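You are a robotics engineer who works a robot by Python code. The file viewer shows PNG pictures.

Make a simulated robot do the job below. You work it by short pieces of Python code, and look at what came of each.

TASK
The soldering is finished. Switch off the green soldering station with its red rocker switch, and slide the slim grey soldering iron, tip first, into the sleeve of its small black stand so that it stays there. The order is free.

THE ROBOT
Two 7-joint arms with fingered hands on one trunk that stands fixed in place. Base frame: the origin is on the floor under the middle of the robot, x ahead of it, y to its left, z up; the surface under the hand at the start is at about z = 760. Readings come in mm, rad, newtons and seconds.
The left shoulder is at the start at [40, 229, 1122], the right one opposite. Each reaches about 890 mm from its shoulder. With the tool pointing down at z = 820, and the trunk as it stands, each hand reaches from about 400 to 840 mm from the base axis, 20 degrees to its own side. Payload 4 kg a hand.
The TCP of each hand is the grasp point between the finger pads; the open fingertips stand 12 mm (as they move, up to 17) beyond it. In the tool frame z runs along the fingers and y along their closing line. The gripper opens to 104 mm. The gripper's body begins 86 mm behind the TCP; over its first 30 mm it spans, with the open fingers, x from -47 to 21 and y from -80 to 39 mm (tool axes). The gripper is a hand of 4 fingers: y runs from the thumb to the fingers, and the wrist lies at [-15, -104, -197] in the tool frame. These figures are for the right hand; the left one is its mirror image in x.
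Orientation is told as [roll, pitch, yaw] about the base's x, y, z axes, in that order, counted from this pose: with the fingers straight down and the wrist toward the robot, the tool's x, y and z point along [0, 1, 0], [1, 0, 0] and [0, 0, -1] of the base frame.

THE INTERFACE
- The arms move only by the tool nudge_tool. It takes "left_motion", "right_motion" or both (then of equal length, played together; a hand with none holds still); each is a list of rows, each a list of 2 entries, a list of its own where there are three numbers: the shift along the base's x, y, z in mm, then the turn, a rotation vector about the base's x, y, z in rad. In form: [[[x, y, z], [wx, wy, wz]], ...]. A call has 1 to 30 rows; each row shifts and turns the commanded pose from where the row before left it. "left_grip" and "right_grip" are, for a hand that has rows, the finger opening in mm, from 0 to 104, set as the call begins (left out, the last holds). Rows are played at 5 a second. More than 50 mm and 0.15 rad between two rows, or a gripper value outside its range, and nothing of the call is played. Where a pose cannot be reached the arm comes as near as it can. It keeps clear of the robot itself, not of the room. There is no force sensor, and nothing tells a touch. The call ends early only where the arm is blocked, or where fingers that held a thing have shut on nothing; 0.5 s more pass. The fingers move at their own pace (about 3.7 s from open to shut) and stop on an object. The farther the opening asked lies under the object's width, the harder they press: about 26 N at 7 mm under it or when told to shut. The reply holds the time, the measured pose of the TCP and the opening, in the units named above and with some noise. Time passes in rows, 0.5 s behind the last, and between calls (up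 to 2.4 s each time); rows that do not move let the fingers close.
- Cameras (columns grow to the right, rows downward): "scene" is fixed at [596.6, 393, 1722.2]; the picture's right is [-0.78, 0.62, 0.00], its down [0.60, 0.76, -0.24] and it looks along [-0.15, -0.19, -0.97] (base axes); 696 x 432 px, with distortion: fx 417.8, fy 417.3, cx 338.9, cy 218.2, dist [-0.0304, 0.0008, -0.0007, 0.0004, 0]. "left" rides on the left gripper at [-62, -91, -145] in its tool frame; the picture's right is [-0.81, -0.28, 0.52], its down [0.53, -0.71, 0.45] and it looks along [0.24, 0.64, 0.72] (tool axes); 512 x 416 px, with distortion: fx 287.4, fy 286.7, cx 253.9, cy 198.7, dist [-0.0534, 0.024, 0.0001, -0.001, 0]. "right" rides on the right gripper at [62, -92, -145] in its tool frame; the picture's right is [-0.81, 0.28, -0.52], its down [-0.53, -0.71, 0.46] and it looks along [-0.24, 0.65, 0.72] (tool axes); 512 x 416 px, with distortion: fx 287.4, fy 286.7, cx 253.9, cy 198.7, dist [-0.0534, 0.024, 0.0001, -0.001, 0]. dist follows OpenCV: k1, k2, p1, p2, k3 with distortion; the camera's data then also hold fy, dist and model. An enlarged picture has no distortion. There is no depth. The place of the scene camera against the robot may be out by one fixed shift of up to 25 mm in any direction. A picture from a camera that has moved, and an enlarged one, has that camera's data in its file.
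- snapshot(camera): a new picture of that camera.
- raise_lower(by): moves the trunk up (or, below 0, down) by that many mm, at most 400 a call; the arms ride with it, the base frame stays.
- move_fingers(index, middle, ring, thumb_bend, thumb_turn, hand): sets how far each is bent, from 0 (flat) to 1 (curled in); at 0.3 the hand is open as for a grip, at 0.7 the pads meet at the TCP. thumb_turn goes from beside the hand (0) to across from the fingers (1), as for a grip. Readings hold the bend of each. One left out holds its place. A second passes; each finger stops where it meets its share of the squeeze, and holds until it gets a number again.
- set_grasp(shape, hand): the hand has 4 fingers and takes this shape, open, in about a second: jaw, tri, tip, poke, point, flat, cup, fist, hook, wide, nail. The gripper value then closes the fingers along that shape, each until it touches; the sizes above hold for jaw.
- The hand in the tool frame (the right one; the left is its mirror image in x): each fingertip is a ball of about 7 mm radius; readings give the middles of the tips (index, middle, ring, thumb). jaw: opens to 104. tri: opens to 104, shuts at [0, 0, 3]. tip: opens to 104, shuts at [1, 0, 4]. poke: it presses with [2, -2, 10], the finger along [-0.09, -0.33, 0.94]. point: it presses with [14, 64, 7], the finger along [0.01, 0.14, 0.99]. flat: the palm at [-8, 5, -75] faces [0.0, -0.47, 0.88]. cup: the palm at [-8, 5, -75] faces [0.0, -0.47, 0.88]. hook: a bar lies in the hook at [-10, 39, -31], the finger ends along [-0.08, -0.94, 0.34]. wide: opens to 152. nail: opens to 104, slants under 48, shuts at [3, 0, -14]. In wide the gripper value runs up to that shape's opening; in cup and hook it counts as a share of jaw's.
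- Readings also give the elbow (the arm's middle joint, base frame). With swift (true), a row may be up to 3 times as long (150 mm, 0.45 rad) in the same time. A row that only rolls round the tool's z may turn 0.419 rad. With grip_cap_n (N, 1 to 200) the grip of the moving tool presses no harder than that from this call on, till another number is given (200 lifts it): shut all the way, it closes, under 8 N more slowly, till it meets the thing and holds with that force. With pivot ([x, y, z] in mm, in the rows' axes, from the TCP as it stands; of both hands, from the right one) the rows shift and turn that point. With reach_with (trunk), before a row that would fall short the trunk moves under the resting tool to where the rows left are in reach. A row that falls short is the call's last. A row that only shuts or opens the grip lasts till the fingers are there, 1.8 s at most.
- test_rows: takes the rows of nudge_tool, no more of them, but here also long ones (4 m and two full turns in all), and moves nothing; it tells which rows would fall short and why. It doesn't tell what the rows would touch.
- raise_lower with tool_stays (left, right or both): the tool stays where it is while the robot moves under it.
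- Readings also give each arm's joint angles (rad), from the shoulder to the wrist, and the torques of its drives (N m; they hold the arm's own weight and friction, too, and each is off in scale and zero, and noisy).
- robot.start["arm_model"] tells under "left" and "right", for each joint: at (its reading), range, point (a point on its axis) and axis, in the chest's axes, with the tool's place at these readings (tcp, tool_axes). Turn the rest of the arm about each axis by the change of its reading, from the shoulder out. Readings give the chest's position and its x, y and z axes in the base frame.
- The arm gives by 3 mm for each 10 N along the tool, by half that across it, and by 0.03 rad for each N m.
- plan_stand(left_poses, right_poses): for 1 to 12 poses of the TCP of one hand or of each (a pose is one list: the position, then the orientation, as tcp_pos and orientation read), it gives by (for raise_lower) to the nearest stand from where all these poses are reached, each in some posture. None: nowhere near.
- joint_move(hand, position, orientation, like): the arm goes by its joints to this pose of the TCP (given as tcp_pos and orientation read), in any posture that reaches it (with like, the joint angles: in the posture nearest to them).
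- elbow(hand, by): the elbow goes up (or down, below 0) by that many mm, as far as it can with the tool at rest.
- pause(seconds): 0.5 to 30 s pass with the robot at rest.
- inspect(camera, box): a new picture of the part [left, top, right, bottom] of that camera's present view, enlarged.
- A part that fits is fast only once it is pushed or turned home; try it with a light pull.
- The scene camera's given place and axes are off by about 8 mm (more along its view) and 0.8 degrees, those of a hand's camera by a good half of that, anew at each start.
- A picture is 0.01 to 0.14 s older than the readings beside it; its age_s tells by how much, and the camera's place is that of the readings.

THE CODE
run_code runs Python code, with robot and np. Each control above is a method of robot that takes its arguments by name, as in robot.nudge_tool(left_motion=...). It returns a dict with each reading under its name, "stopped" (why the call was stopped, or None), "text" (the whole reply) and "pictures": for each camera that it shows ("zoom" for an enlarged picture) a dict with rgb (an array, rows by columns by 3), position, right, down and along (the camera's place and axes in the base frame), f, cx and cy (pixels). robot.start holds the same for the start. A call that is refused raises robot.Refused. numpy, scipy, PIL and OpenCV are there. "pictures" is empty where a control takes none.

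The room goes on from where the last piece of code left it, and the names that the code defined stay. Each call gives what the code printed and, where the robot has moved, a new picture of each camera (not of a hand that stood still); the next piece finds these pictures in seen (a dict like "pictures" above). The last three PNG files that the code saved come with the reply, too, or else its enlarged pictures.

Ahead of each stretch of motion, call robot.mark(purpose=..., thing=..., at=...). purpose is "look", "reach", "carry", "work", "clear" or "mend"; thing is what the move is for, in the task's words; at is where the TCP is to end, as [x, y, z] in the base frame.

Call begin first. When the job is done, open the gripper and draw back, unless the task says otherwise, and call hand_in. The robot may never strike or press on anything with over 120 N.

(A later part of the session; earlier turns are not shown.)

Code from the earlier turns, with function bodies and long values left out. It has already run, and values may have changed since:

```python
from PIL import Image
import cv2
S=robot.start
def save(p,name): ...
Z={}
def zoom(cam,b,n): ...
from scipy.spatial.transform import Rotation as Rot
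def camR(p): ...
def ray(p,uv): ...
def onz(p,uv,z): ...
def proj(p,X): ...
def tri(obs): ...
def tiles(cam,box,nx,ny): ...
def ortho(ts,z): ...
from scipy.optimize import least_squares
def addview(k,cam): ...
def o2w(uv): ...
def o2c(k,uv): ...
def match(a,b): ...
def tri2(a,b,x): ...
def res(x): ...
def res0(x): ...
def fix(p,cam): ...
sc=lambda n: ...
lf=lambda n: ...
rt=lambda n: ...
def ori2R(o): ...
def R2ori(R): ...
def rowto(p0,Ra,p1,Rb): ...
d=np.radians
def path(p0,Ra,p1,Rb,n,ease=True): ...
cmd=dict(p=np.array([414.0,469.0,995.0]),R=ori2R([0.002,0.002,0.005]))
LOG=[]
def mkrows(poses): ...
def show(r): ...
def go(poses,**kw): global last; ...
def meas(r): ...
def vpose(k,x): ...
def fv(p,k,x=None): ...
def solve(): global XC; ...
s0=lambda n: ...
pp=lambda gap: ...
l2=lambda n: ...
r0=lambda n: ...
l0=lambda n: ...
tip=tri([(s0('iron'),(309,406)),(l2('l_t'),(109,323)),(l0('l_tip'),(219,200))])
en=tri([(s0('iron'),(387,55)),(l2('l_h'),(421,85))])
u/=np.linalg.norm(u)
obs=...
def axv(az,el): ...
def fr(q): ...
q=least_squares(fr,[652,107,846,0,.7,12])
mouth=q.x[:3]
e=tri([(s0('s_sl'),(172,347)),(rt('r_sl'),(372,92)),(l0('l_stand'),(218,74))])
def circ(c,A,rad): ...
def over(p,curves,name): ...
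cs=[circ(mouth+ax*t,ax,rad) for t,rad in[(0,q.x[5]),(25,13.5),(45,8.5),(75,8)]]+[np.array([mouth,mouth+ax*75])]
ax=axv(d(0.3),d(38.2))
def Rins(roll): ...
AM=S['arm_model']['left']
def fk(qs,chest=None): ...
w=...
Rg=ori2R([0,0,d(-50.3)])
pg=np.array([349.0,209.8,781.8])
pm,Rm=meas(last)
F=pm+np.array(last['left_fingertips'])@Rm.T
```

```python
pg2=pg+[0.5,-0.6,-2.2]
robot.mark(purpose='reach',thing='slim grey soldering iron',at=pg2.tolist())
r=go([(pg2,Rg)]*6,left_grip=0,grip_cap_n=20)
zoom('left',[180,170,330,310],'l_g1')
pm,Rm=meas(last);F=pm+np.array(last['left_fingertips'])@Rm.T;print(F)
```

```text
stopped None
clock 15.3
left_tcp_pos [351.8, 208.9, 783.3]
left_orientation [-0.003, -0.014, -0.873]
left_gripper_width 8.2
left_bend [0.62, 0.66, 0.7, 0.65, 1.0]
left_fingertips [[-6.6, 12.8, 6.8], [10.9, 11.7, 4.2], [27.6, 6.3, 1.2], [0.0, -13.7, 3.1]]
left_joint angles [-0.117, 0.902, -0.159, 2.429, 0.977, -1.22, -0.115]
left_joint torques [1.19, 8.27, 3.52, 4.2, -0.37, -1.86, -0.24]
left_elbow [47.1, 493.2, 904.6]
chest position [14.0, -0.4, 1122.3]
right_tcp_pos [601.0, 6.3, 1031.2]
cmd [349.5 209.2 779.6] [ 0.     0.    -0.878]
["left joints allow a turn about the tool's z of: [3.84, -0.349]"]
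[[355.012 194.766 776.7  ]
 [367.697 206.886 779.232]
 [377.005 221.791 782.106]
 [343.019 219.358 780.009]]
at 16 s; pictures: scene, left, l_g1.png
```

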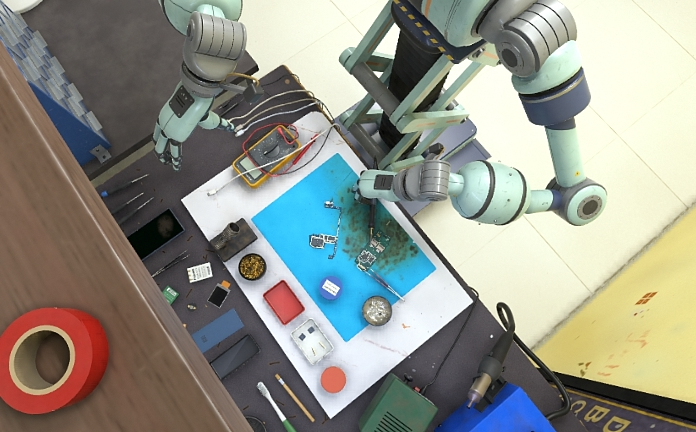

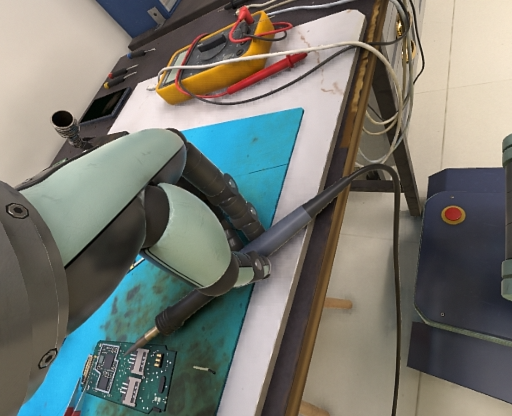

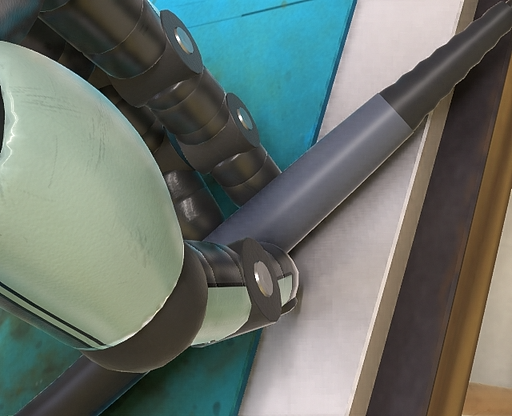

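```python
robot.mark(purpose='carry',thing='slim grey soldering iron',at=(pg2+[8,0,55]).tolist())
r=go([(pg2+[dx,0,h],Rg) for dx,h in ((0,5),(0,12),(1,22),(4,37),(8,55))])
zoom('left',[180,170,330,310],'l_g2');zoom('left',[90,280,210,380],'l_t2');zoom('scene',[340,160,420,260],'s_t2')
```

```text
stopped None
clock 17.7
left_tcp_pos [356.0, 211.4, 834.9]
left_orientation [-0.004, -0.001, -0.879]
left_gripper_width 6.7
left_bend [0.65, 0.69, 0.71, 0.66, 1.0]
left_fingertips [[-6.3, 11.4, 5.5], [11.0, 9.4, 2.7], [26.5, 5.3, 0.2], [0.0, -12.1, 3.5]]
left_joint angles [0.028, 0.942, -0.134, 2.484, 1.093, -1.347, -0.021]
left_joint torques [5.94, 7.32, 6.75, 6.02, 0.08, 0.74, -0.07]
left_elbow [78.2, 507.0, 917.5]
chest position [15.8, -0.1, 1122.7]
right_tcp_pos [603.1, 6.6, 1031.0]
cmd [357.5 209.2 834.6] [ 0.     0.    -0.878]
["left joints allow a turn about the tool's z of: [3.665, -0.175]"]
at 18 s; pictures: scene, left, l_g2.png, l_t2.png, s_t2.png
```

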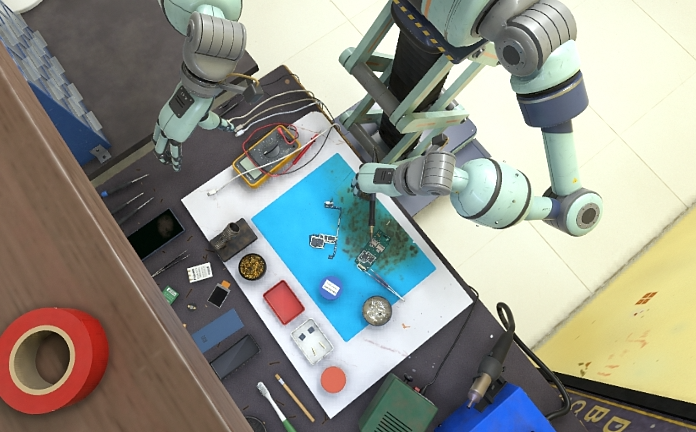

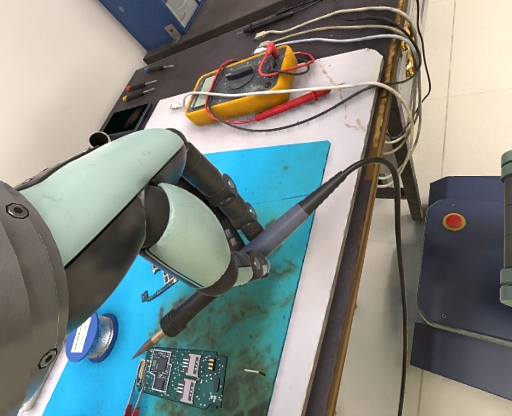

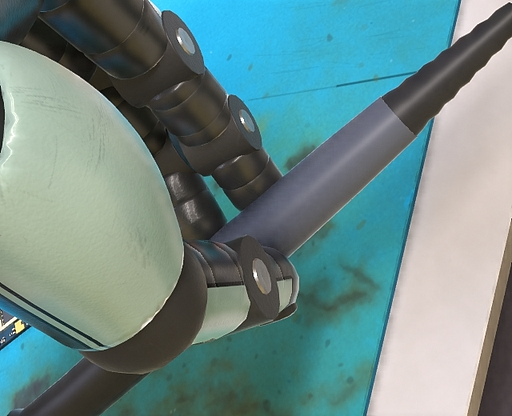

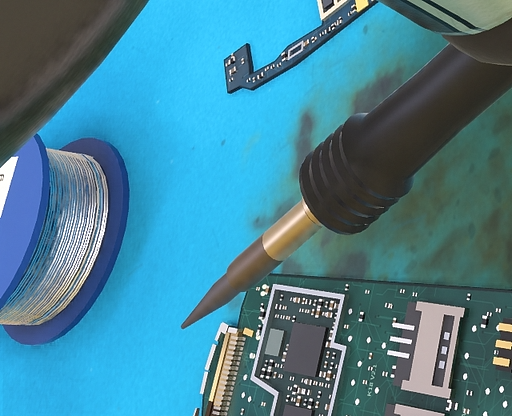

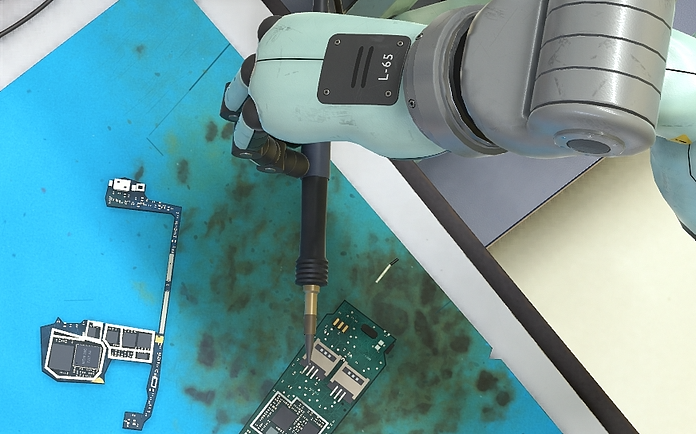

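```python
def fit_iron(obs,r):
    pm,Rm=meas(r)
    def f(q):
        A=np.array([1,q[3],q[4]]);A/=np.linalg.norm(A);out=[]
        for p,uv,s in obs:
            o,dd=ray(p,uv);out+=list(np.cross(pm+Rm@(q[:3]-A*s)-o,dd))
        return out
    q=least_squares(f,[125,-20,3,-.2,0]);A=np.array([1,*q.x[3:]]);A/=np.linalg.norm(A)
    print('res',np.linalg.norm(np.reshape(q.fun,(-1,3)),axis=1),'tipT',q.x[:3],'A',A,'grasp',q.x[:3]-A*q.x[0]/A[0],q.x[0]/A[0])
    print('world tip',pm+Rm@q.x[:3],'dir',Rm@A)
    return q.x[:3],A
tT,aT=fit_iron([(lf('l_t2'),(182,328),0),(lf('l_t2'),(273,247),25.5),(lf('l_g2'),(400,116),171.5),(s0('s_t2'),(311,315),25.5),(s0('s_t2'),(316,176),96.5)],last)
def Rins2(roll):
    z=np.array([0,0,1.]);y=np.cross(z,aT);y/=np.linalg.norm(y);z=np.cross(aT,y)
    return Rins(roll)@np.c_[aT,y,z].T
def pins(depth,Ri): return mouth+ax*depth-Ri@tT
for roll in (50,55,60,65):
    Ri=Rins2(roll)
    ps=[(pins(-20,Ri),Ri),(pins(78,Ri),Ri),(pins(78,Ri)+[-10,60,25],Ri)]
    print(roll,robot.test_rows(left_motion=mkrows(ps))['text'].split('\n')[0])
    print('  wrist',pins(75,Ri)+Ri@w,'cam',pins(75,Ri)+Ri@[-62,-91,-145],'z',Ri[:,2],'y',Ri[:,1],np.degrees(Rot.from_matrix(Ri@Rg.T).magnitude()))
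```

```text
res [0.035 0.178 0.703 1.047 0.324] tipT [124.1   -23.904  13.972] A [ 0.984 -0.174  0.043] grasp [ 0.    -1.994  8.569] 126.13515245523436
world tip [436.286 308.927 820.408] dir [ 0.647  0.761 -0.047]
50 left hand would fall short: row 2 (row 2: the arm is stretched; short by 6.0 mm and 0.0 rad; another posture of the arm reaches the last pose; with reach_with the robot looks for a place from which the rows are in reach)
  wrist [652.323 337.721 910.686] cam [583.101 284.955 927.482] z [-0.361 -0.765 -0.533] y [ 0.329 -0.639  0.695] 64.58080038869103
55 every row is in reach
  wrist [639.696 341.333 894.664] cam [573.381 286.187 915.139] z [-0.318 -0.818 -0.479] y [ 0.362 -0.572  0.737] 66.8915766698635
60 every row is in reach
  wrist [626.928 343.155 878.451] cam [563.636 286.045 902.754] z [-0.272 -0.865 -0.421] y [ 0.39  -0.5    0.773] 69.45400493455833
65 every row is in reach
  wrist [614.117 343.17  862.171] cam [553.94  284.53  890.423] z [-0.225 -0.905 -0.361] y [ 0.415 -0.424  0.805] 72.24097436196321
at 18 s; pictures: scene
```

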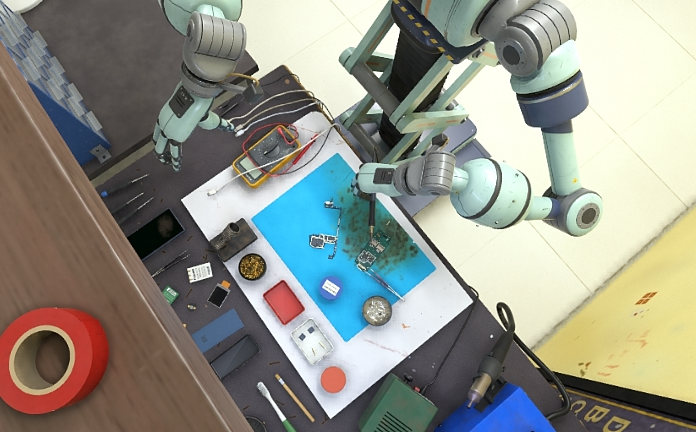

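```python
Ri=Rins2(58);N=15
poses=path(cmd['p'],cmd['R'],pins(-20,Ri),Ri,N)
poses=[(q+[0,0,35*np.sin(np.pi*(i+1)/N)],Q) for i,(q,Q) in enumerate(poses)]
print(np.array([q+Q@tT for q,Q in poses]))
t=robot.test_rows(left_motion=mkrows(poses+[(pins(78,Ri),Ri)]));print(t['text'])
if t['text'].startswith('every row'):
    robot.mark(purpose='carry',thing='slim grey soldering iron',at=poses[-1][0].tolist())
    r=go(poses)
    zoom('left',[180,170,330,310],'l_g3');zoom('left',[70,290,210,410],'l_t3');zoom('scene',[205,180,305,260],'s_t3')
```

```text
[[446.269 301.072 827.534]
 [457.105 293.372 834.143]
 [470.002 283.665 840.272]
 [484.637 271.929 845.795]
 [500.599 258.245 850.65 ]
 [517.414 242.823 854.826]
 [534.579 226.006 858.337]
 [551.593 208.268 861.195]
 [567.988 190.177 863.388]
 [583.351 172.351 864.864]
 [597.342 155.405 865.534]
 [609.699 139.898 865.288]
 [620.24  126.29  864.024]
 [628.859 114.92  861.683]
 [635.52  105.992 858.282]]
every row is in reach
left fingertips at the last pose, as now bent (base frame): [[613.0, 103.0, 890.0], [629.0, 106.0, 882.0], [641.0, 109.0, 872.0], [610.0, 117.0, 870.0]]
stopped None
clock 22.2
left_tcp_pos [537.7, 115.4, 940.2]
left_orientation [-0.816, -0.859, -0.952]
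left_gripper_width 6.6
left_bend [0.65, 0.69, 0.71, 0.66, 1.0]
left_fingertips [[-7.1, 11.4, 4.8], [11.1, 9.9, 3.2], [27.7, 5.4, 0.1], [0.0, -12.1, 3.5]]
left_joint angles [0.6, 0.349, -0.143, 1.353, 2.039, -1.485, -0.747]
left_joint torques [16.58, 2.66, 4.68, 8.76, 1.06, 0.37, -0.01]
left_elbow [245.2, 342.8, 869.1]
chest position [16.0, 0.6, 1122.6]
right_tcp_pos [603.3, 6.3, 1030.8]
cmd [539.647 111.677 941.609] [-0.818 -0.862 -0.949]
["left joints allow a turn about the tool's z of: [0.873, -3.665]"]
at 22 s; pictures: scene, left, l_g3.png, l_t3.png, s_t3.png
```

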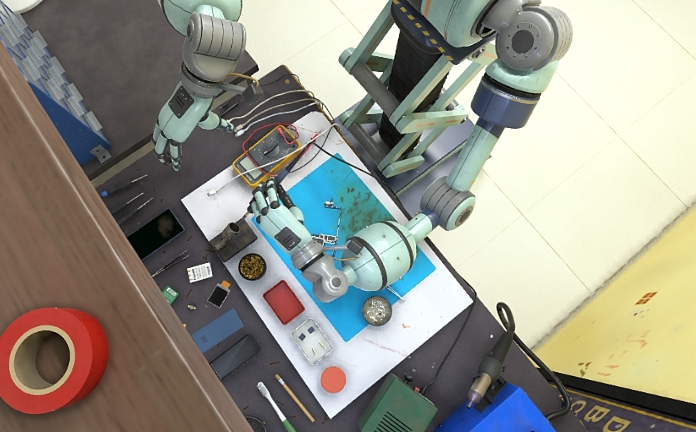

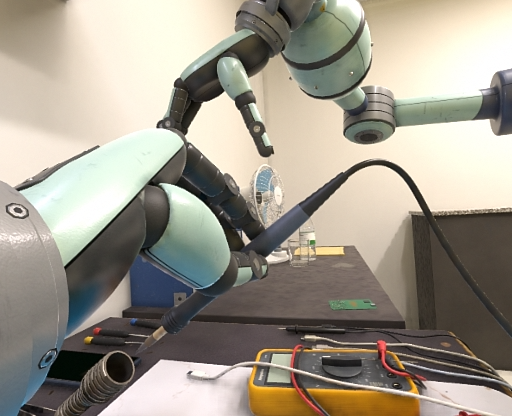

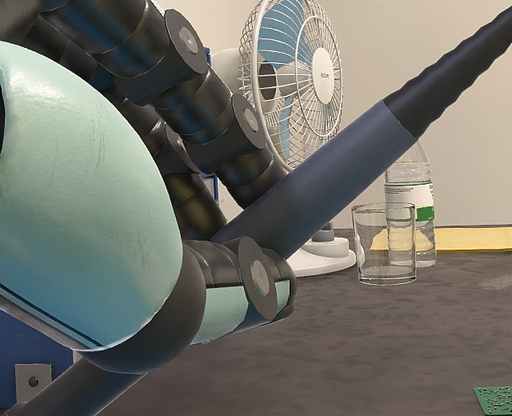

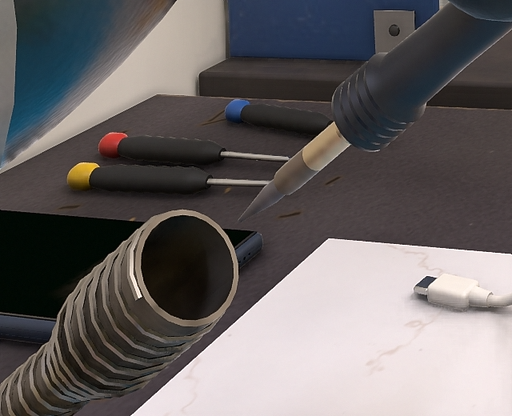

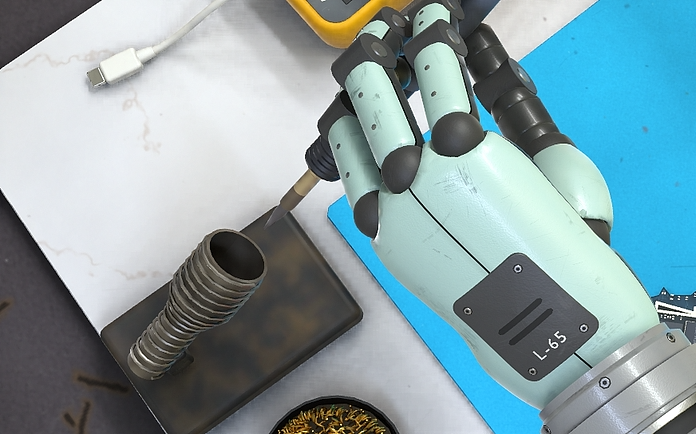

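```python
zoom('right',[30,190,170,330],'r_t3')
pm,Rm=meas(last)
print(proj(lf('l_t3'),[mouth,pm+Rm@tT]),proj(s0('s_t3'),[mouth,pm+Rm@tT]),proj(rt('r_t3'),[mouth,pm+Rm@tT]))
def ik(p,R,q0):
    p0_,R0_,_=fk(q0);off=pm-p0_
    def f(q):
        a_,b_,_=fk(q);return np.r_[a_+off-p,200*Rot.from_matrix(b_@R0_.T@Rm@R.T).as_rotvec(),3*(q-np.array(q0))]
    return least_squares(f,q0).x
qq=ik(pins(76,Ri),Ri,last['left_joint angles']);print(qq,fk(qq)[2])
save(robot.snapshot(camera='right')['pictures']['right'],'right.png')
```

```text
[[174.871 283.893]
 [227.665 250.348]] [[236.529 255.444]
 [273.104 230.163]] [[287.69  102.48 ]
 [253.325 123.363]]
[ 0.882  0.239 -0.208  0.672  1.984 -1.637 -1.112] [[  40.807  158.5   1122.96 ]
 [  40.807  229.5   1122.96 ]
 [ 118.359  253.924 1059.184]
 [ 319.3    304.867  932.262]
 [ 418.605  320.172  900.122]
 [ 632.674  333.038  893.239]
 [ 632.431  278.369  898.88 ]]
at 22 s; pictures: r_t3.png, right.png
```

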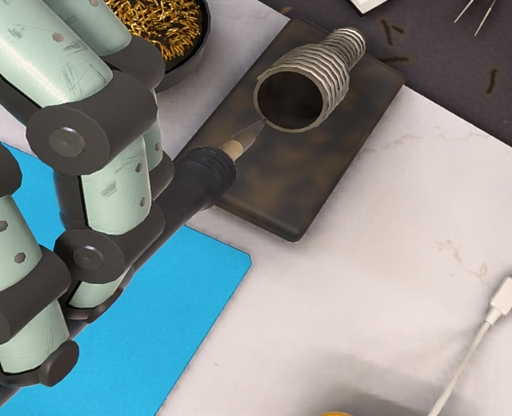

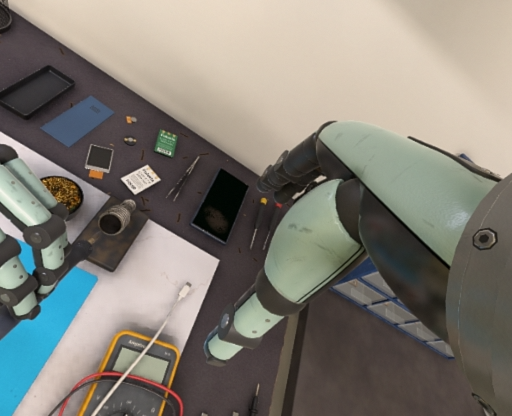

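```python
def shift_for(p,uv,X):
    o,dd=ray(p,uv);v=X-o;return v-dd*(v@dd)
def sh(p,s): q=dict(p);q['position']=p['position']+s;return q
sl=shift_for(lf('l_t3'),(187,267.5),mouth);sr=shift_for(rt('r_t3'),(290,100),mouth);print(sl,sr)
Lc=lambda n:sh(lf(n),sl);Rc=lambda n:sh(rt(n),sr)
tp=tri([(Lc('l_t3'),(237,221)),(s0('s_t3'),(266,229)),(Rc('r_t3'),(266,120))]);print(tp)
tT2,aT2=fit_iron([(Lc('l_t3'),(237,221),0),(s0('s_t3'),(266,229),0),(Rc('r_t3'),(266,120),0),(Lc('l_t3'),(311,160),25.5),(s0('s_t3'),(300,190),25.5),(Lc('l_g3'),(402,118),171.5)],last)
B=Rins(0)
print('tip rel mouth (along, right, down)',(pm+Rm@tT2-mouth)@B,'dir',(Rm@aT2)@B)
zoom('scene',[240,140,330,230],'s_h3')
line=np.array([pm+Rm@(tT2-aT2*s) for s in (0,205)])
cs=[line]+[circ(pm+Rm@(tT2-aT2*s),Rm@aT2,rad) for s,rad in((40,8),(171.5,5.5),(205,3))]+[circ(mouth+ax*t,ax,rad) for t,rad in[(0,12),(25,13.5),(45,8.5),(75,8)]]
over(s0('s_h3'),cs,'a.png');over(Rc('r_t3'),cs,'b.png');over(Lc('l_t3'),cs,'c.png')
```

```text
[ 1.268  2.567 -2.426] [-1.117  0.17  -0.466]
(array([635.42 , 107.687, 858.066]), [0.5, 0.5, 0.7])
res [0.385 0.439 0.832 0.224 0.475 0.459] tipT [125.243 -21.022  14.54 ] A [ 0.988 -0.146  0.057] grasp [ 0.    -2.531  7.357] 126.80434082449786
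world tip [635.45  107.803 858.185] dir [ 0.795 -0.022 -0.606]
tip rel mouth (along, right, down) [-19.987  -1.811   0.119] dir [ 1.     0.026 -0.016]
at 22 s; pictures: a.png, b.png, c.png
```

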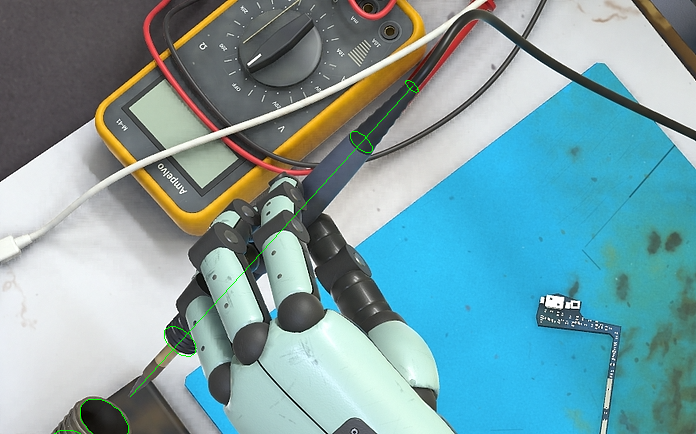

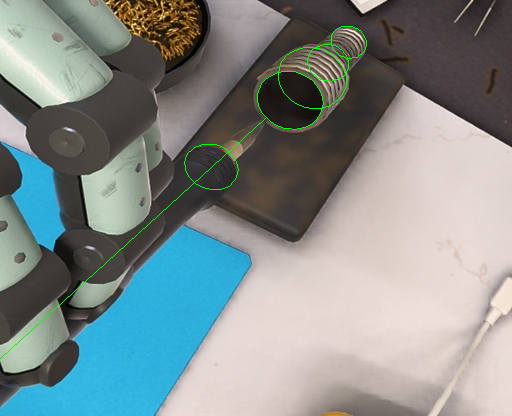

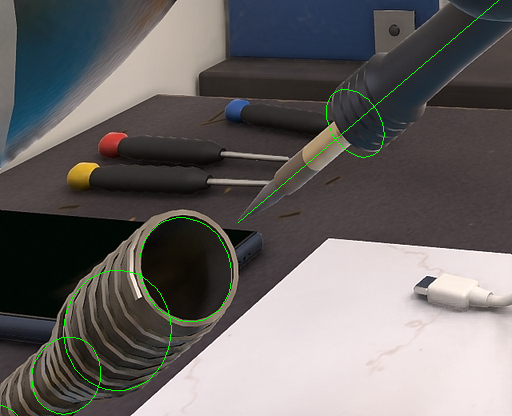

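```python
tT,aT=tT2,aT2
cur=Rm@aT;dR=Rot.from_rotvec(np.cross(cur,ax)).as_matrix()
Ri=dR@Rm
offs=(cmd['p']-pm)*0.6
robot.mark(purpose='carry',thing='slim grey soldering iron into the sleeve of its stand',at=(pins(33,Ri)+offs).tolist())
r=go([(pins(t,Ri)+offs,Ri) for t in (-13,-3,8,18,27,33)])
zoom('left',[180,170,330,310],'l_g4');zoom('left',[90,270,230,390],'l_t4');zoom('scene',[205,170,305,260],'s_t4');zoom('right',[70,190,150,270],'r_t4')
pm,Rm=meas(last)
print('tip rel mouth',(pm+Rm@tT-mouth)@B,'collar',(pm+Rm@(tT-40*aT)-mouth)@B,'dir',(Rm@aT)@B)
def curves():
    return [np.array([pm+Rm@(tT-aT*s) for s in (0,205)])]+[circ(pm+Rm@(tT-aT*s),Rm@aT,rad) for s,rad in((40,8),(171.5,5.5),(205,3))]+[circ(mouth+ax*t,ax,rad) for t,rad in[(0,12),(25,13.5),(45,8.5),(75,8)]]
over(s0('s_t4'),curves(),'a.png');over(Rc('r_t4'),curves(),'b.png');over(Lc('l_t4'),curves(),'c.png')
```

```text
stopped None
clock 23.8
left_tcp_pos [582.3, 109.1, 909.3]
left_orientation [-0.826, -0.843, -0.929]
left_gripper_width 6.5
left_bend [0.65, 0.69, 0.71, 0.66, 1.0]
left_fingertips [[-7.1, 11.4, 4.8], [11.0, 10.3, 2.1], [26.3, 5.2, 0.7], [0.0, -12.1, 3.5]]
left_joint angles [0.719, 0.293, -0.178, 1.063, 1.998, -1.536, -0.892]
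left_joint torques [18.93, 1.43, 3.92, 9.13, 1.05, 0.15, -0.02]
left_elbow [282.0, 321.7, 888.6]
chest position [16.2, 0.6, 1122.7]
right_tcp_pos [603.5, 6.3, 1030.7]
cmd [581.784 108.306 910.006] [-0.821 -0.837 -0.928]
["left joints allow a turn about the tool's z of: [0.524, -3.316]"]
tip rel mouth [34.196  2.459 -1.313] collar [-5.803  2.146 -1.266] dir [ 1.     0.008 -0.001]
at 24 s; pictures: scene, left, a.png, b.png, c.png
```

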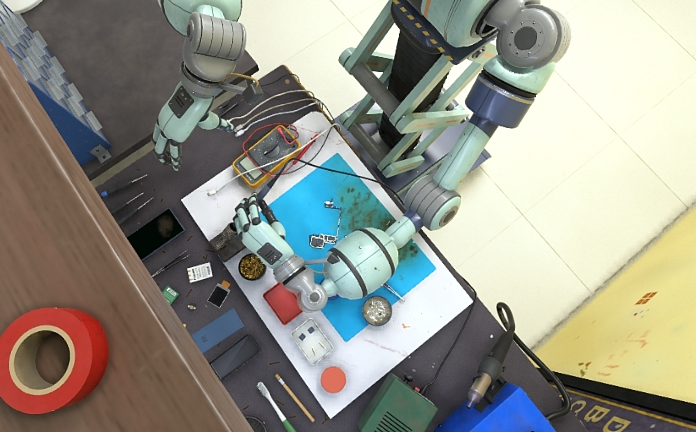

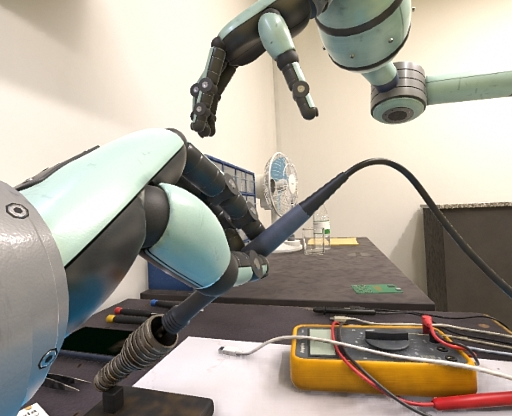

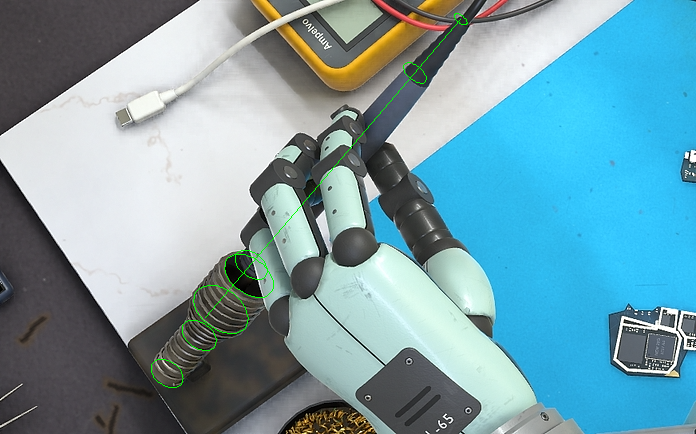

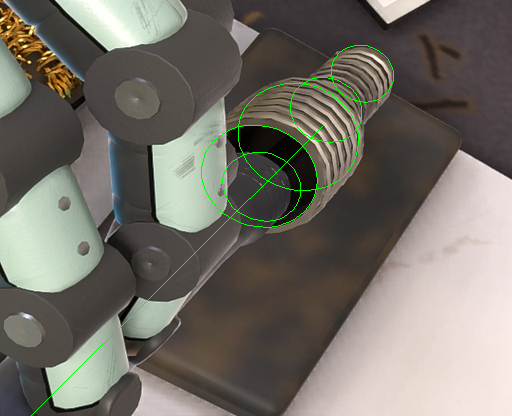

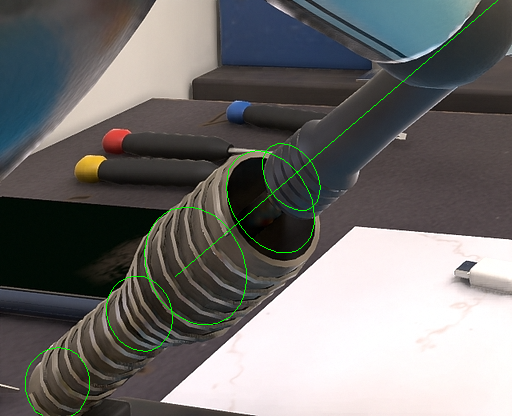

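```python
offs=offs+B@np.array([-1.0,-2.0,0.8])
robot.mark(purpose='carry',thing='slim grey soldering iron into the sleeve of its stand',at=(pins(70,Ri)+offs).tolist())
r=go([(pins(t,Ri)+offs,Ri) for t in (38,45,53,60,66,70)])
def look(k):
    global pm,Rm
    zoom('left',[180,170,330,310],'l_g'+k);zoom('left',[100,255,250,380],'l_t'+k);zoom('scene',[200,180,300,270],'s_t'+k);zoom('right',[60,190,160,280],'r_t'+k)
    pm,Rm=meas(last)
    print('tip rel mouth',(pm+Rm@tT-mouth)@B,'collar',(pm+Rm@(tT-40*aT)-mouth)@B,'dir',(Rm@aT)@B)
    over(s0('s_t'+k),curves(),'a.png');over(Rc('r_t'+k),curves(),'b.png');over(Lc('l_t'+k),curves(),'c.png')
look('5')
```

```text
stopped None
clock 25.6
left_tcp_pos [607.4, 111.5, 887.7]
left_orientation [-0.824, -0.843, -0.929]
left_gripper_width 6.5
left_bend [0.65, 0.69, 0.71, 0.66, 1.0]
left_fingertips [[-7.1, 11.4, 4.8], [11.0, 10.3, 2.1], [26.3, 5.2, 0.7], [0.0, -12.1, 3.5]]
left_joint angles [0.831, 0.255, -0.195, 0.792, 1.976, -1.599, -1.035]
left_joint torques [20.15, 1.42, 3.55, 9.17, 1.12, 0.04, 0.02]
left_elbow [307.2, 309.2, 920.3]
chest position [16.1, 0.6, 1122.6]
right_tcp_pos [603.4, 6.3, 1030.8]
cmd [609.573 110.454 887.119] [-0.821 -0.837 -0.928]
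["left joints allow a turn about the tool's z of: [0.175, -3.142]"]
tip rel mouth [67.304 -0.015  0.002] collar [27.304 -0.262  0.091] dir [ 1.     0.006 -0.002]
at 26 s; pictures: scene, left, a.png, b.png, c.png
```

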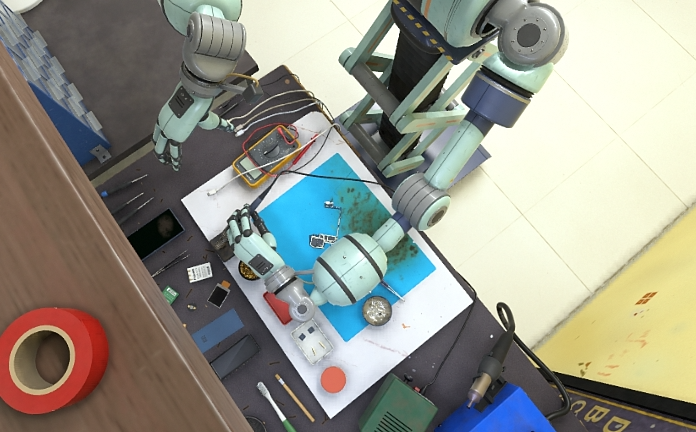

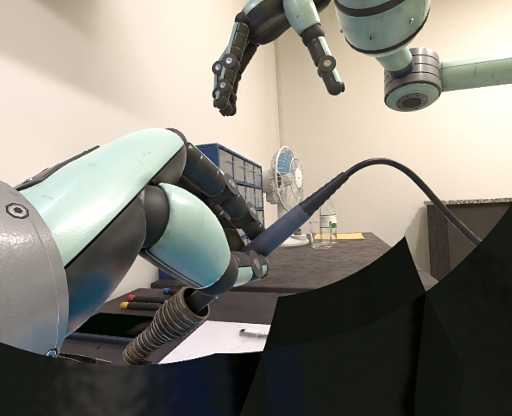

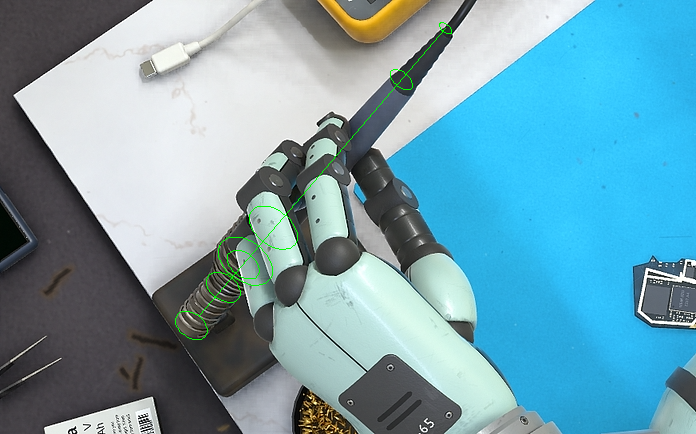

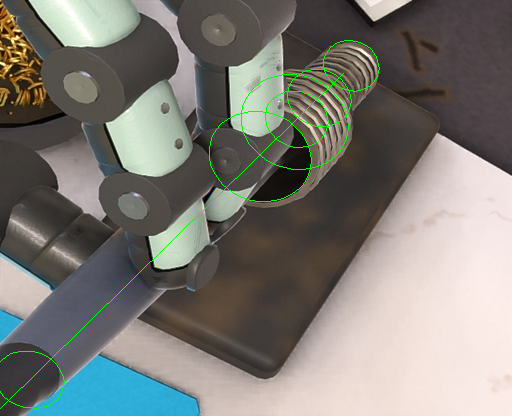

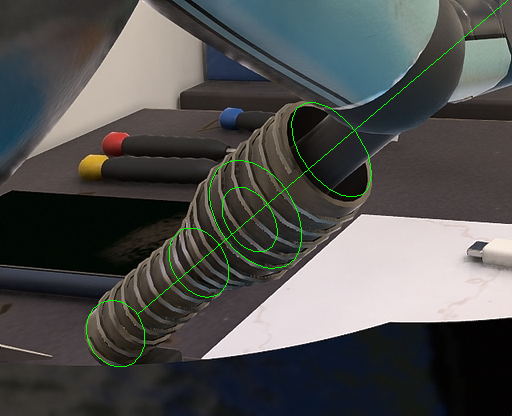

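```python
camT=np.array([-62,-91,-145.])
def camdist(q):
    p_,R_,pts=fk(q);c=p_+R_@camT;a_=pts[5]-pts[4];a_/=np.linalg.norm(a_);v=c-pts[5]
    return round(np.linalg.norm(v-a_*(v@a_)),1),round(v@a_,1)
for r_ in LOG[-4:]: print(camdist(r_['left_joint angles']),r_['left_joint torques'])
for ro in (-5,0,4,8,12):
    Rn=Rot.from_rotvec(-ax*d(ro)).as_matrix()@Ri
    qq=ik(pins(75,Rn),Rn,last['left_joint angles']);print(ro,qq,camdist(qq),fk(qq)[2][[3,5]].ravel())
zoom('scene',[250,230,390,340],'s_arm')
```

```text
(np.float64(93.4), np.float64(-10.8)) [5.94, 7.32, 6.75, 6.02, 0.08, 0.74, -0.07]
(np.float64(69.8), np.float64(-63.1)) [16.58, 2.66, 4.68, 8.76, 1.06, 0.37, -0.01]
(np.float64(61.5), np.float64(-71.3)) [18.93, 1.43, 3.92, 9.13, 1.05, 0.15, -0.02]
(np.float64(52.3), np.float64(-78.3)) [20.15, 1.42, 3.55, 9.17, 1.12, 0.04, 0.02]
-5 [ 0.925  0.245 -0.249  0.661  1.929 -1.654 -1.075] (np.float64(47.0), np.float64(-81.5)) [327.007 305.676 944.215 641.586 330.026 913.115]
0 [ 0.861  0.246 -0.203  0.727  1.967 -1.607 -1.066] (np.float64(50.7), np.float64(-79.3)) [314.783 307.423 926.68  629.444 333.226 897.66 ]
4 [ 0.812  0.242 -0.166  0.773  1.995 -1.571 -1.065] (np.float64(53.4), np.float64(-77.5)) [305.056 307.205 913.692 619.634 334.545 885.173]
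8 [ 0.766  0.234 -0.13   0.814  2.022 -1.536 -1.068] (np.float64(55.8), np.float64(-75.8)) [295.403 305.633 901.508 609.79  334.753 872.642]
12 [ 0.721  0.223 -0.094  0.85   2.048 -1.502 -1.075] (np.float64(58.0), np.float64(-74.1)) [285.866 302.756 890.077 599.962 333.848 860.128]
at 26 s; pictures: s_arm.png
```

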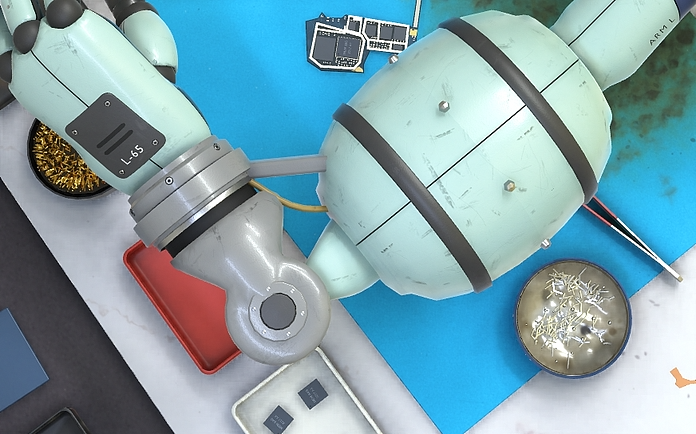

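```python
poses=[]
for t,ro in ((72.5,2),(74.5,4),(76,5.5),(77,6)):
    Rn=Rot.from_rotvec(-ax*d(ro)).as_matrix()@Ri;poses.append((pins(t,Rn)+offs,Rn))
print(robot.test_rows(left_motion=mkrows(poses))['text'])
robot.mark(purpose='work',thing='slim grey soldering iron into the sleeve of its stand',at=poses[-1][0].tolist())
r=go(poses);look('6');print(camdist(last['left_joint angles']))
```

```text
every row is in reach
left fingertips at the last pose, as now bent (base frame): [[612.0, 103.0, 892.0], [628.0, 106.0, 884.0], [640.0, 109.0, 873.0], [608.0, 115.0, 872.0]]
stopped None
clock 26.6
left_tcp_pos [611.5, 109.7, 882.5]
left_orientation [-0.908, -0.902, -0.802]
left_gripper_width 6.5
left_bend [0.65, 0.69, 0.71, 0.66, 1.0]
left_fingertips [[-7.1, 11.4, 4.8], [11.0, 10.3, 2.1], [26.3, 5.2, 0.7], [-0.8, -11.6, 3.0]]
left_joint angles [0.792, 0.237, -0.147, 0.785, 2.012, -1.566, -1.068]
left_joint torques [18.76, 0.7, 3.18, 8.54, 0.56, 0.62, -0.17]
left_elbow [296.5, 305.2, 905.5]
chest position [14.3, -0.0, 1120.8]
right_tcp_pos [602.7, 6.2, 1031.2]
cmd [614.738 111.086 882.367] [-0.904 -0.9   -0.8  ]
["left joints allow a turn about the tool's z of: [0.0, -3.142]"]
tip rel mouth [73.714  2.414  1.371] collar [33.715  2.161  1.353] dir [1.    0.006 0.   ]
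(np.float64(53.7), np.float64(-77.3))
at 27 s; pictures: scene, left, a.png, b.png, c.png
```

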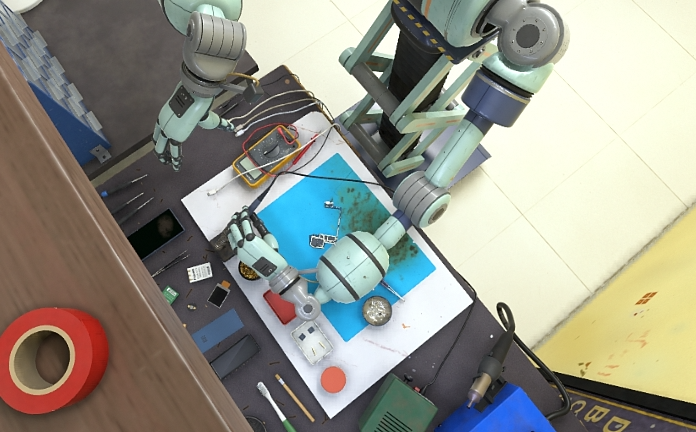

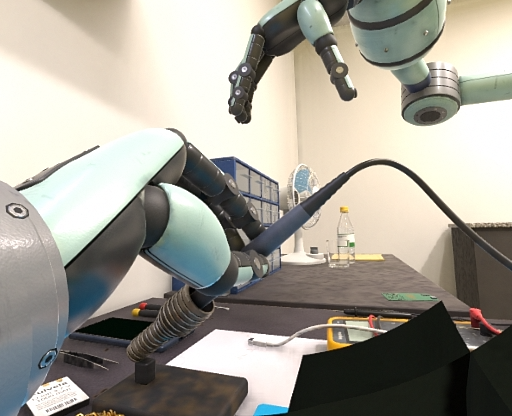

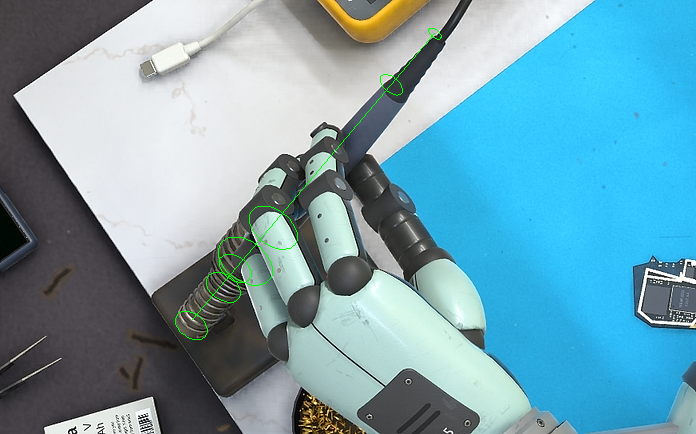

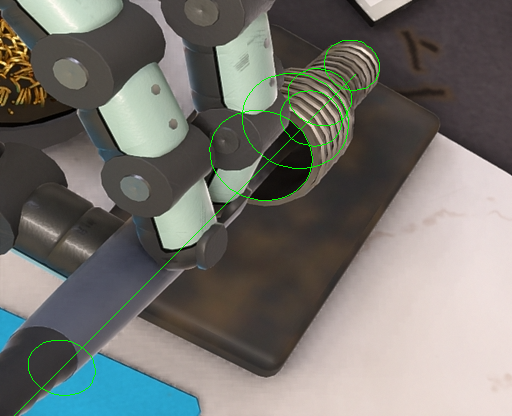

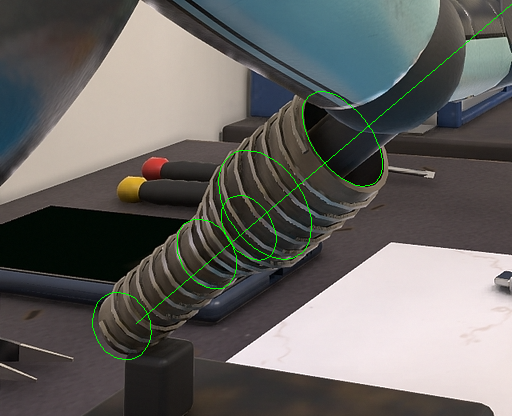

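```python
Image.fromarray(np.hstack([Z['l_g5']['rgb'],Z['l_g6']['rgb']]).astype(np.uint8)).save('a.png')
zoom('scene',[235,175,290,225],'s_h6');zoom('right',[10,240,90,320],'r_h6')
```

```text
at 27 s; pictures: a.png, s_h6.png, r_h6.png
```

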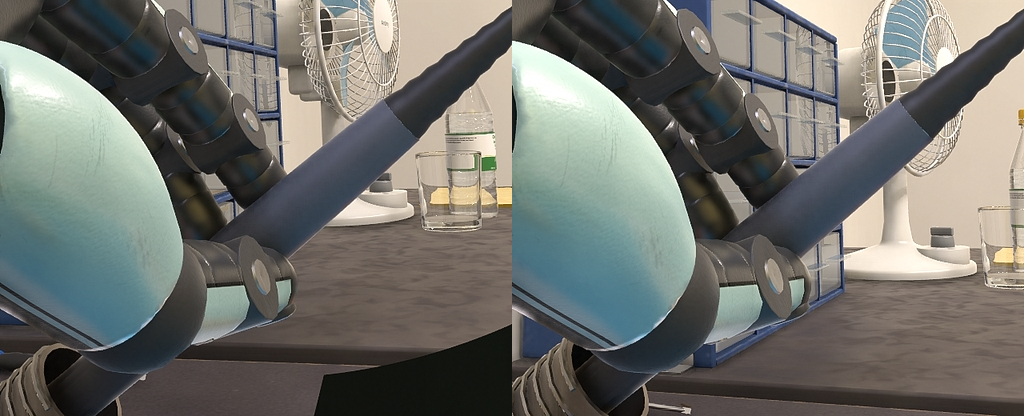

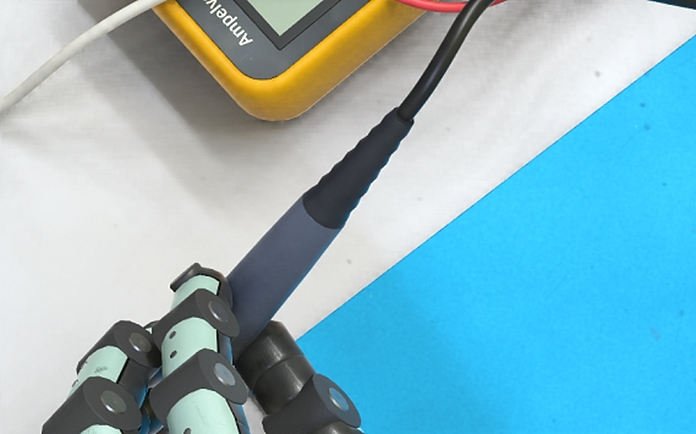

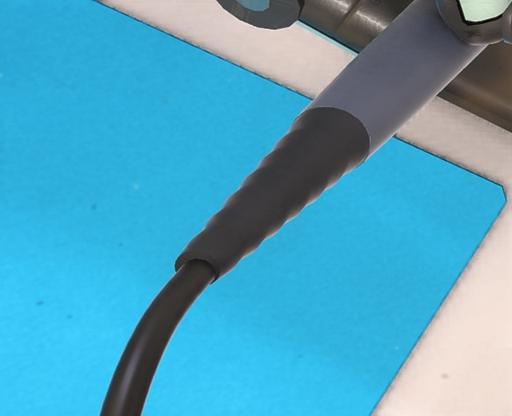

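```python
e=tri([(s0('s_h6'),(405,116)),(Rc('r_h6'),(197,268))]);print(e,(e[0]-mouth)@B)
robot.mark(purpose='clear',thing='slim grey soldering iron',at=cmd['p'].tolist())
r=go([(cmd['p'].copy(),cmd['R'])],left_grip=52)
zoom('left',[100,200,330,380],'l_t7');zoom('scene',[200,170,300,270],'s_t7');zoom('right',[0,190,160,340],'r_t7')
```

```text
(array([547.127, 108.301, 925.76 ]), [0.1, 0.1]) [-131.182   -2.767    1.635]
stopped None
clock 28.4
left_tcp_pos [613.8, 112.7, 882.5]
left_orientation [-0.91, -0.901, -0.8]
left_gripper_width 51.1
left_bend [0.5, 0.5, 0.5, 0.51, 1.0]
left_fingertips [[-5.9, 33.7, 3.8], [11.5, 32.5, 4.1], [26.9, 33.7, 0.5], [-0.5, -33.8, 3.2]]
left_joint angles [0.794, 0.237, -0.147, 0.78, 2.011, -1.566, -1.07]
left_joint torques [19.4, 1.19, 3.22, 8.89, 1.02, -0.09, -0.04]
left_elbow [301.5, 306.8, 907.5]
chest position [16.0, -0.5, 1121.9]
right_tcp_pos [603.4, 6.3, 1030.8]
cmd [614.738 111.086 882.367] [-0.904 -0.9   -0.8  ]
["left joints allow a turn about the tool's z of: [0.0, -3.142]"]
at 28 s; pictures: scene, left, l_t7.png, s_t7.png, r_t7.png
```

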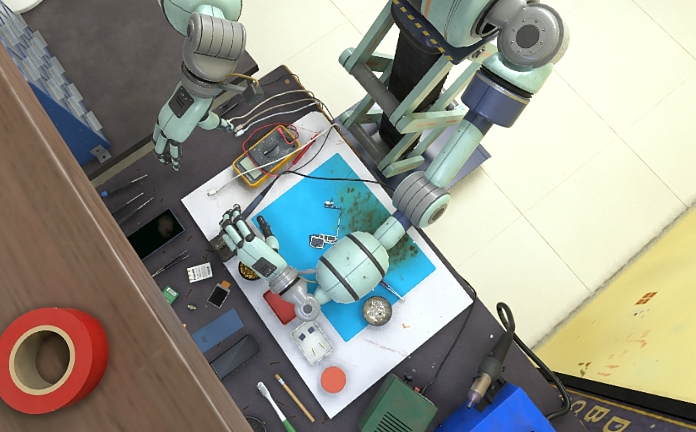

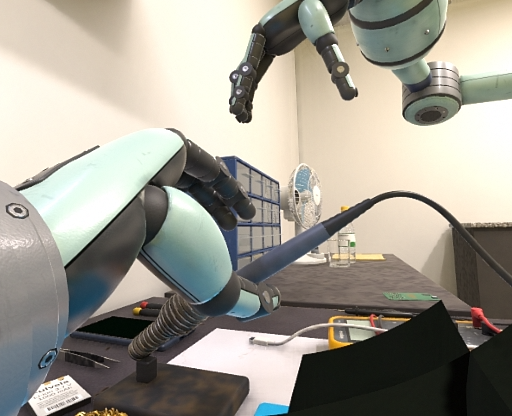

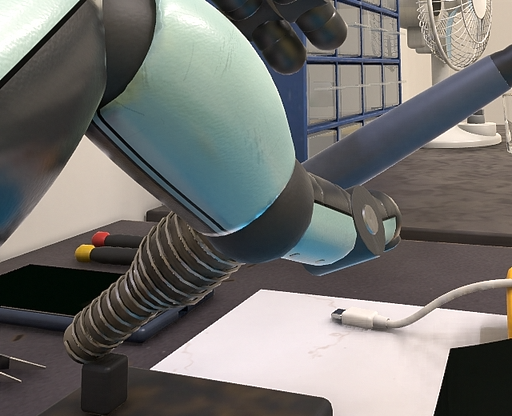

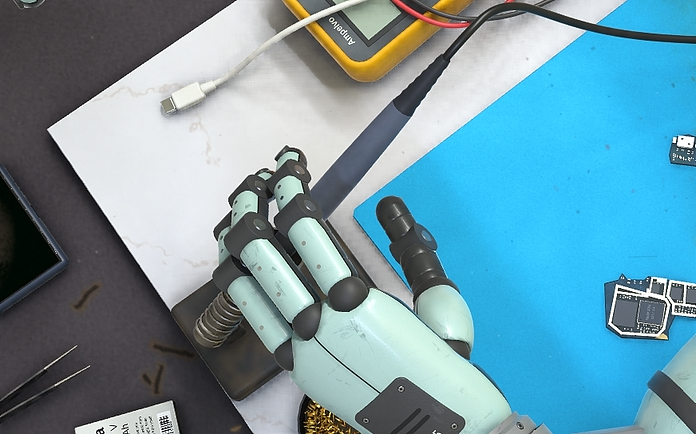

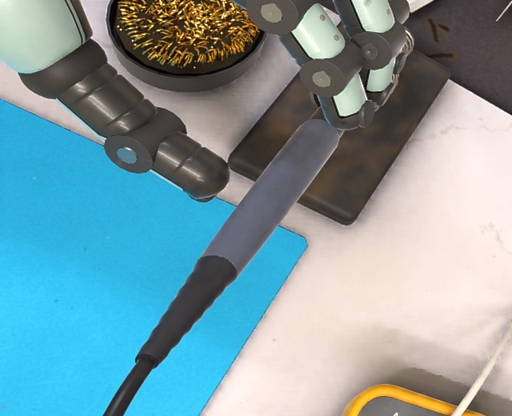

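```python
p0,Ra=cmd['p'].copy(),cmd['R']
Rb=ori2R([0,0,d(-45)]);rv=Rot.from_matrix(Rb@Ra.T).as_rotvec()
way=[([-1,9,4],0),([-5,26,11],0),([-13,48,22],.03),([-27,72,37],.10),([-45,95,53],.19),([-65,115,69],.29),([-84,131,83],.39),([-99,142,94],.47),([-108,148,100],.52)]
poses=[(p0+np.array(v),Rot.from_rotvec(rv*s).as_matrix()@Ra) for v,s in way]
t=robot.test_rows(left_motion=mkrows(poses));print(t['text'])
pm,Rm=meas(last);print([camdist(ik(q,Q,last['left_joint angles'])) for q,Q in poses])
if t['text'].startswith('every row'):
    robot.mark(purpose='clear',thing='slim grey soldering iron',at=poses[-1][0].tolist())
    r=go(poses,left_grip=104)
    zoom('scene',[200,170,300,270],'s_t8');zoom('right',[0,190,160,340],'r_t8');zoom('scene',[180,110,560,432],'s_all')
```

```text
every row is in reach
left fingertips at the last pose, as now bent (base frame): [[519.0, 231.0, 995.0], [533.0, 239.0, 989.0], [547.0, 248.0, 987.0], [487.0, 283.0, 966.0]]
[(np.float64(53.8), np.float64(-77.2)), (np.float64(53.4), np.float64(-77.5)), (np.float64(56.3), np.float64(-75.4)), (np.float64(62.5), np.float64(-70.3)), (np.float64(68.8), np.float64(-64.2)), (np.float64(74.2), np.float64(-57.9)), (np.float64(78.1), np.float64(-52.5)), (np.float64(80.5), np.float64(-48.7)), (np.float64(81.7), np.float64(-46.7))]
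stopped None
clock 30.5
left_tcp_pos [506.1, 261.7, 981.6]
left_orientation [-0.385, -0.424, -0.909]
left_gripper_width 96.1
left_bend [0.31, 0.3, 0.3, 0.34, 0.97]
left_fingertips [[-6.6, 57.7, 3.2], [11.5, 58.7, 4.3], [26.8, 59.3, 1.6], [-0.4, -59.0, 2.4]]
left_joint angles [0.56, 0.819, -0.063, 1.745, 1.831, -1.44, -0.403]
left_joint torques [13.62, 7.63, 6.72, 5.91, 0.72, 0.53, -0.03]
left_elbow [191.4, 477.7, 937.5]
chest position [15.6, -0.5, 1122.1]
right_tcp_pos [603.1, 6.3, 1030.9]
cmd [506.738 259.086 982.367] [-0.387 -0.427 -0.907]
["left joints allow a turn about the tool's z of: [2.269, -3.84]"]
at 32 s; pictures: scene, left, s_t8.png, r_t8.png, s_all.png
```

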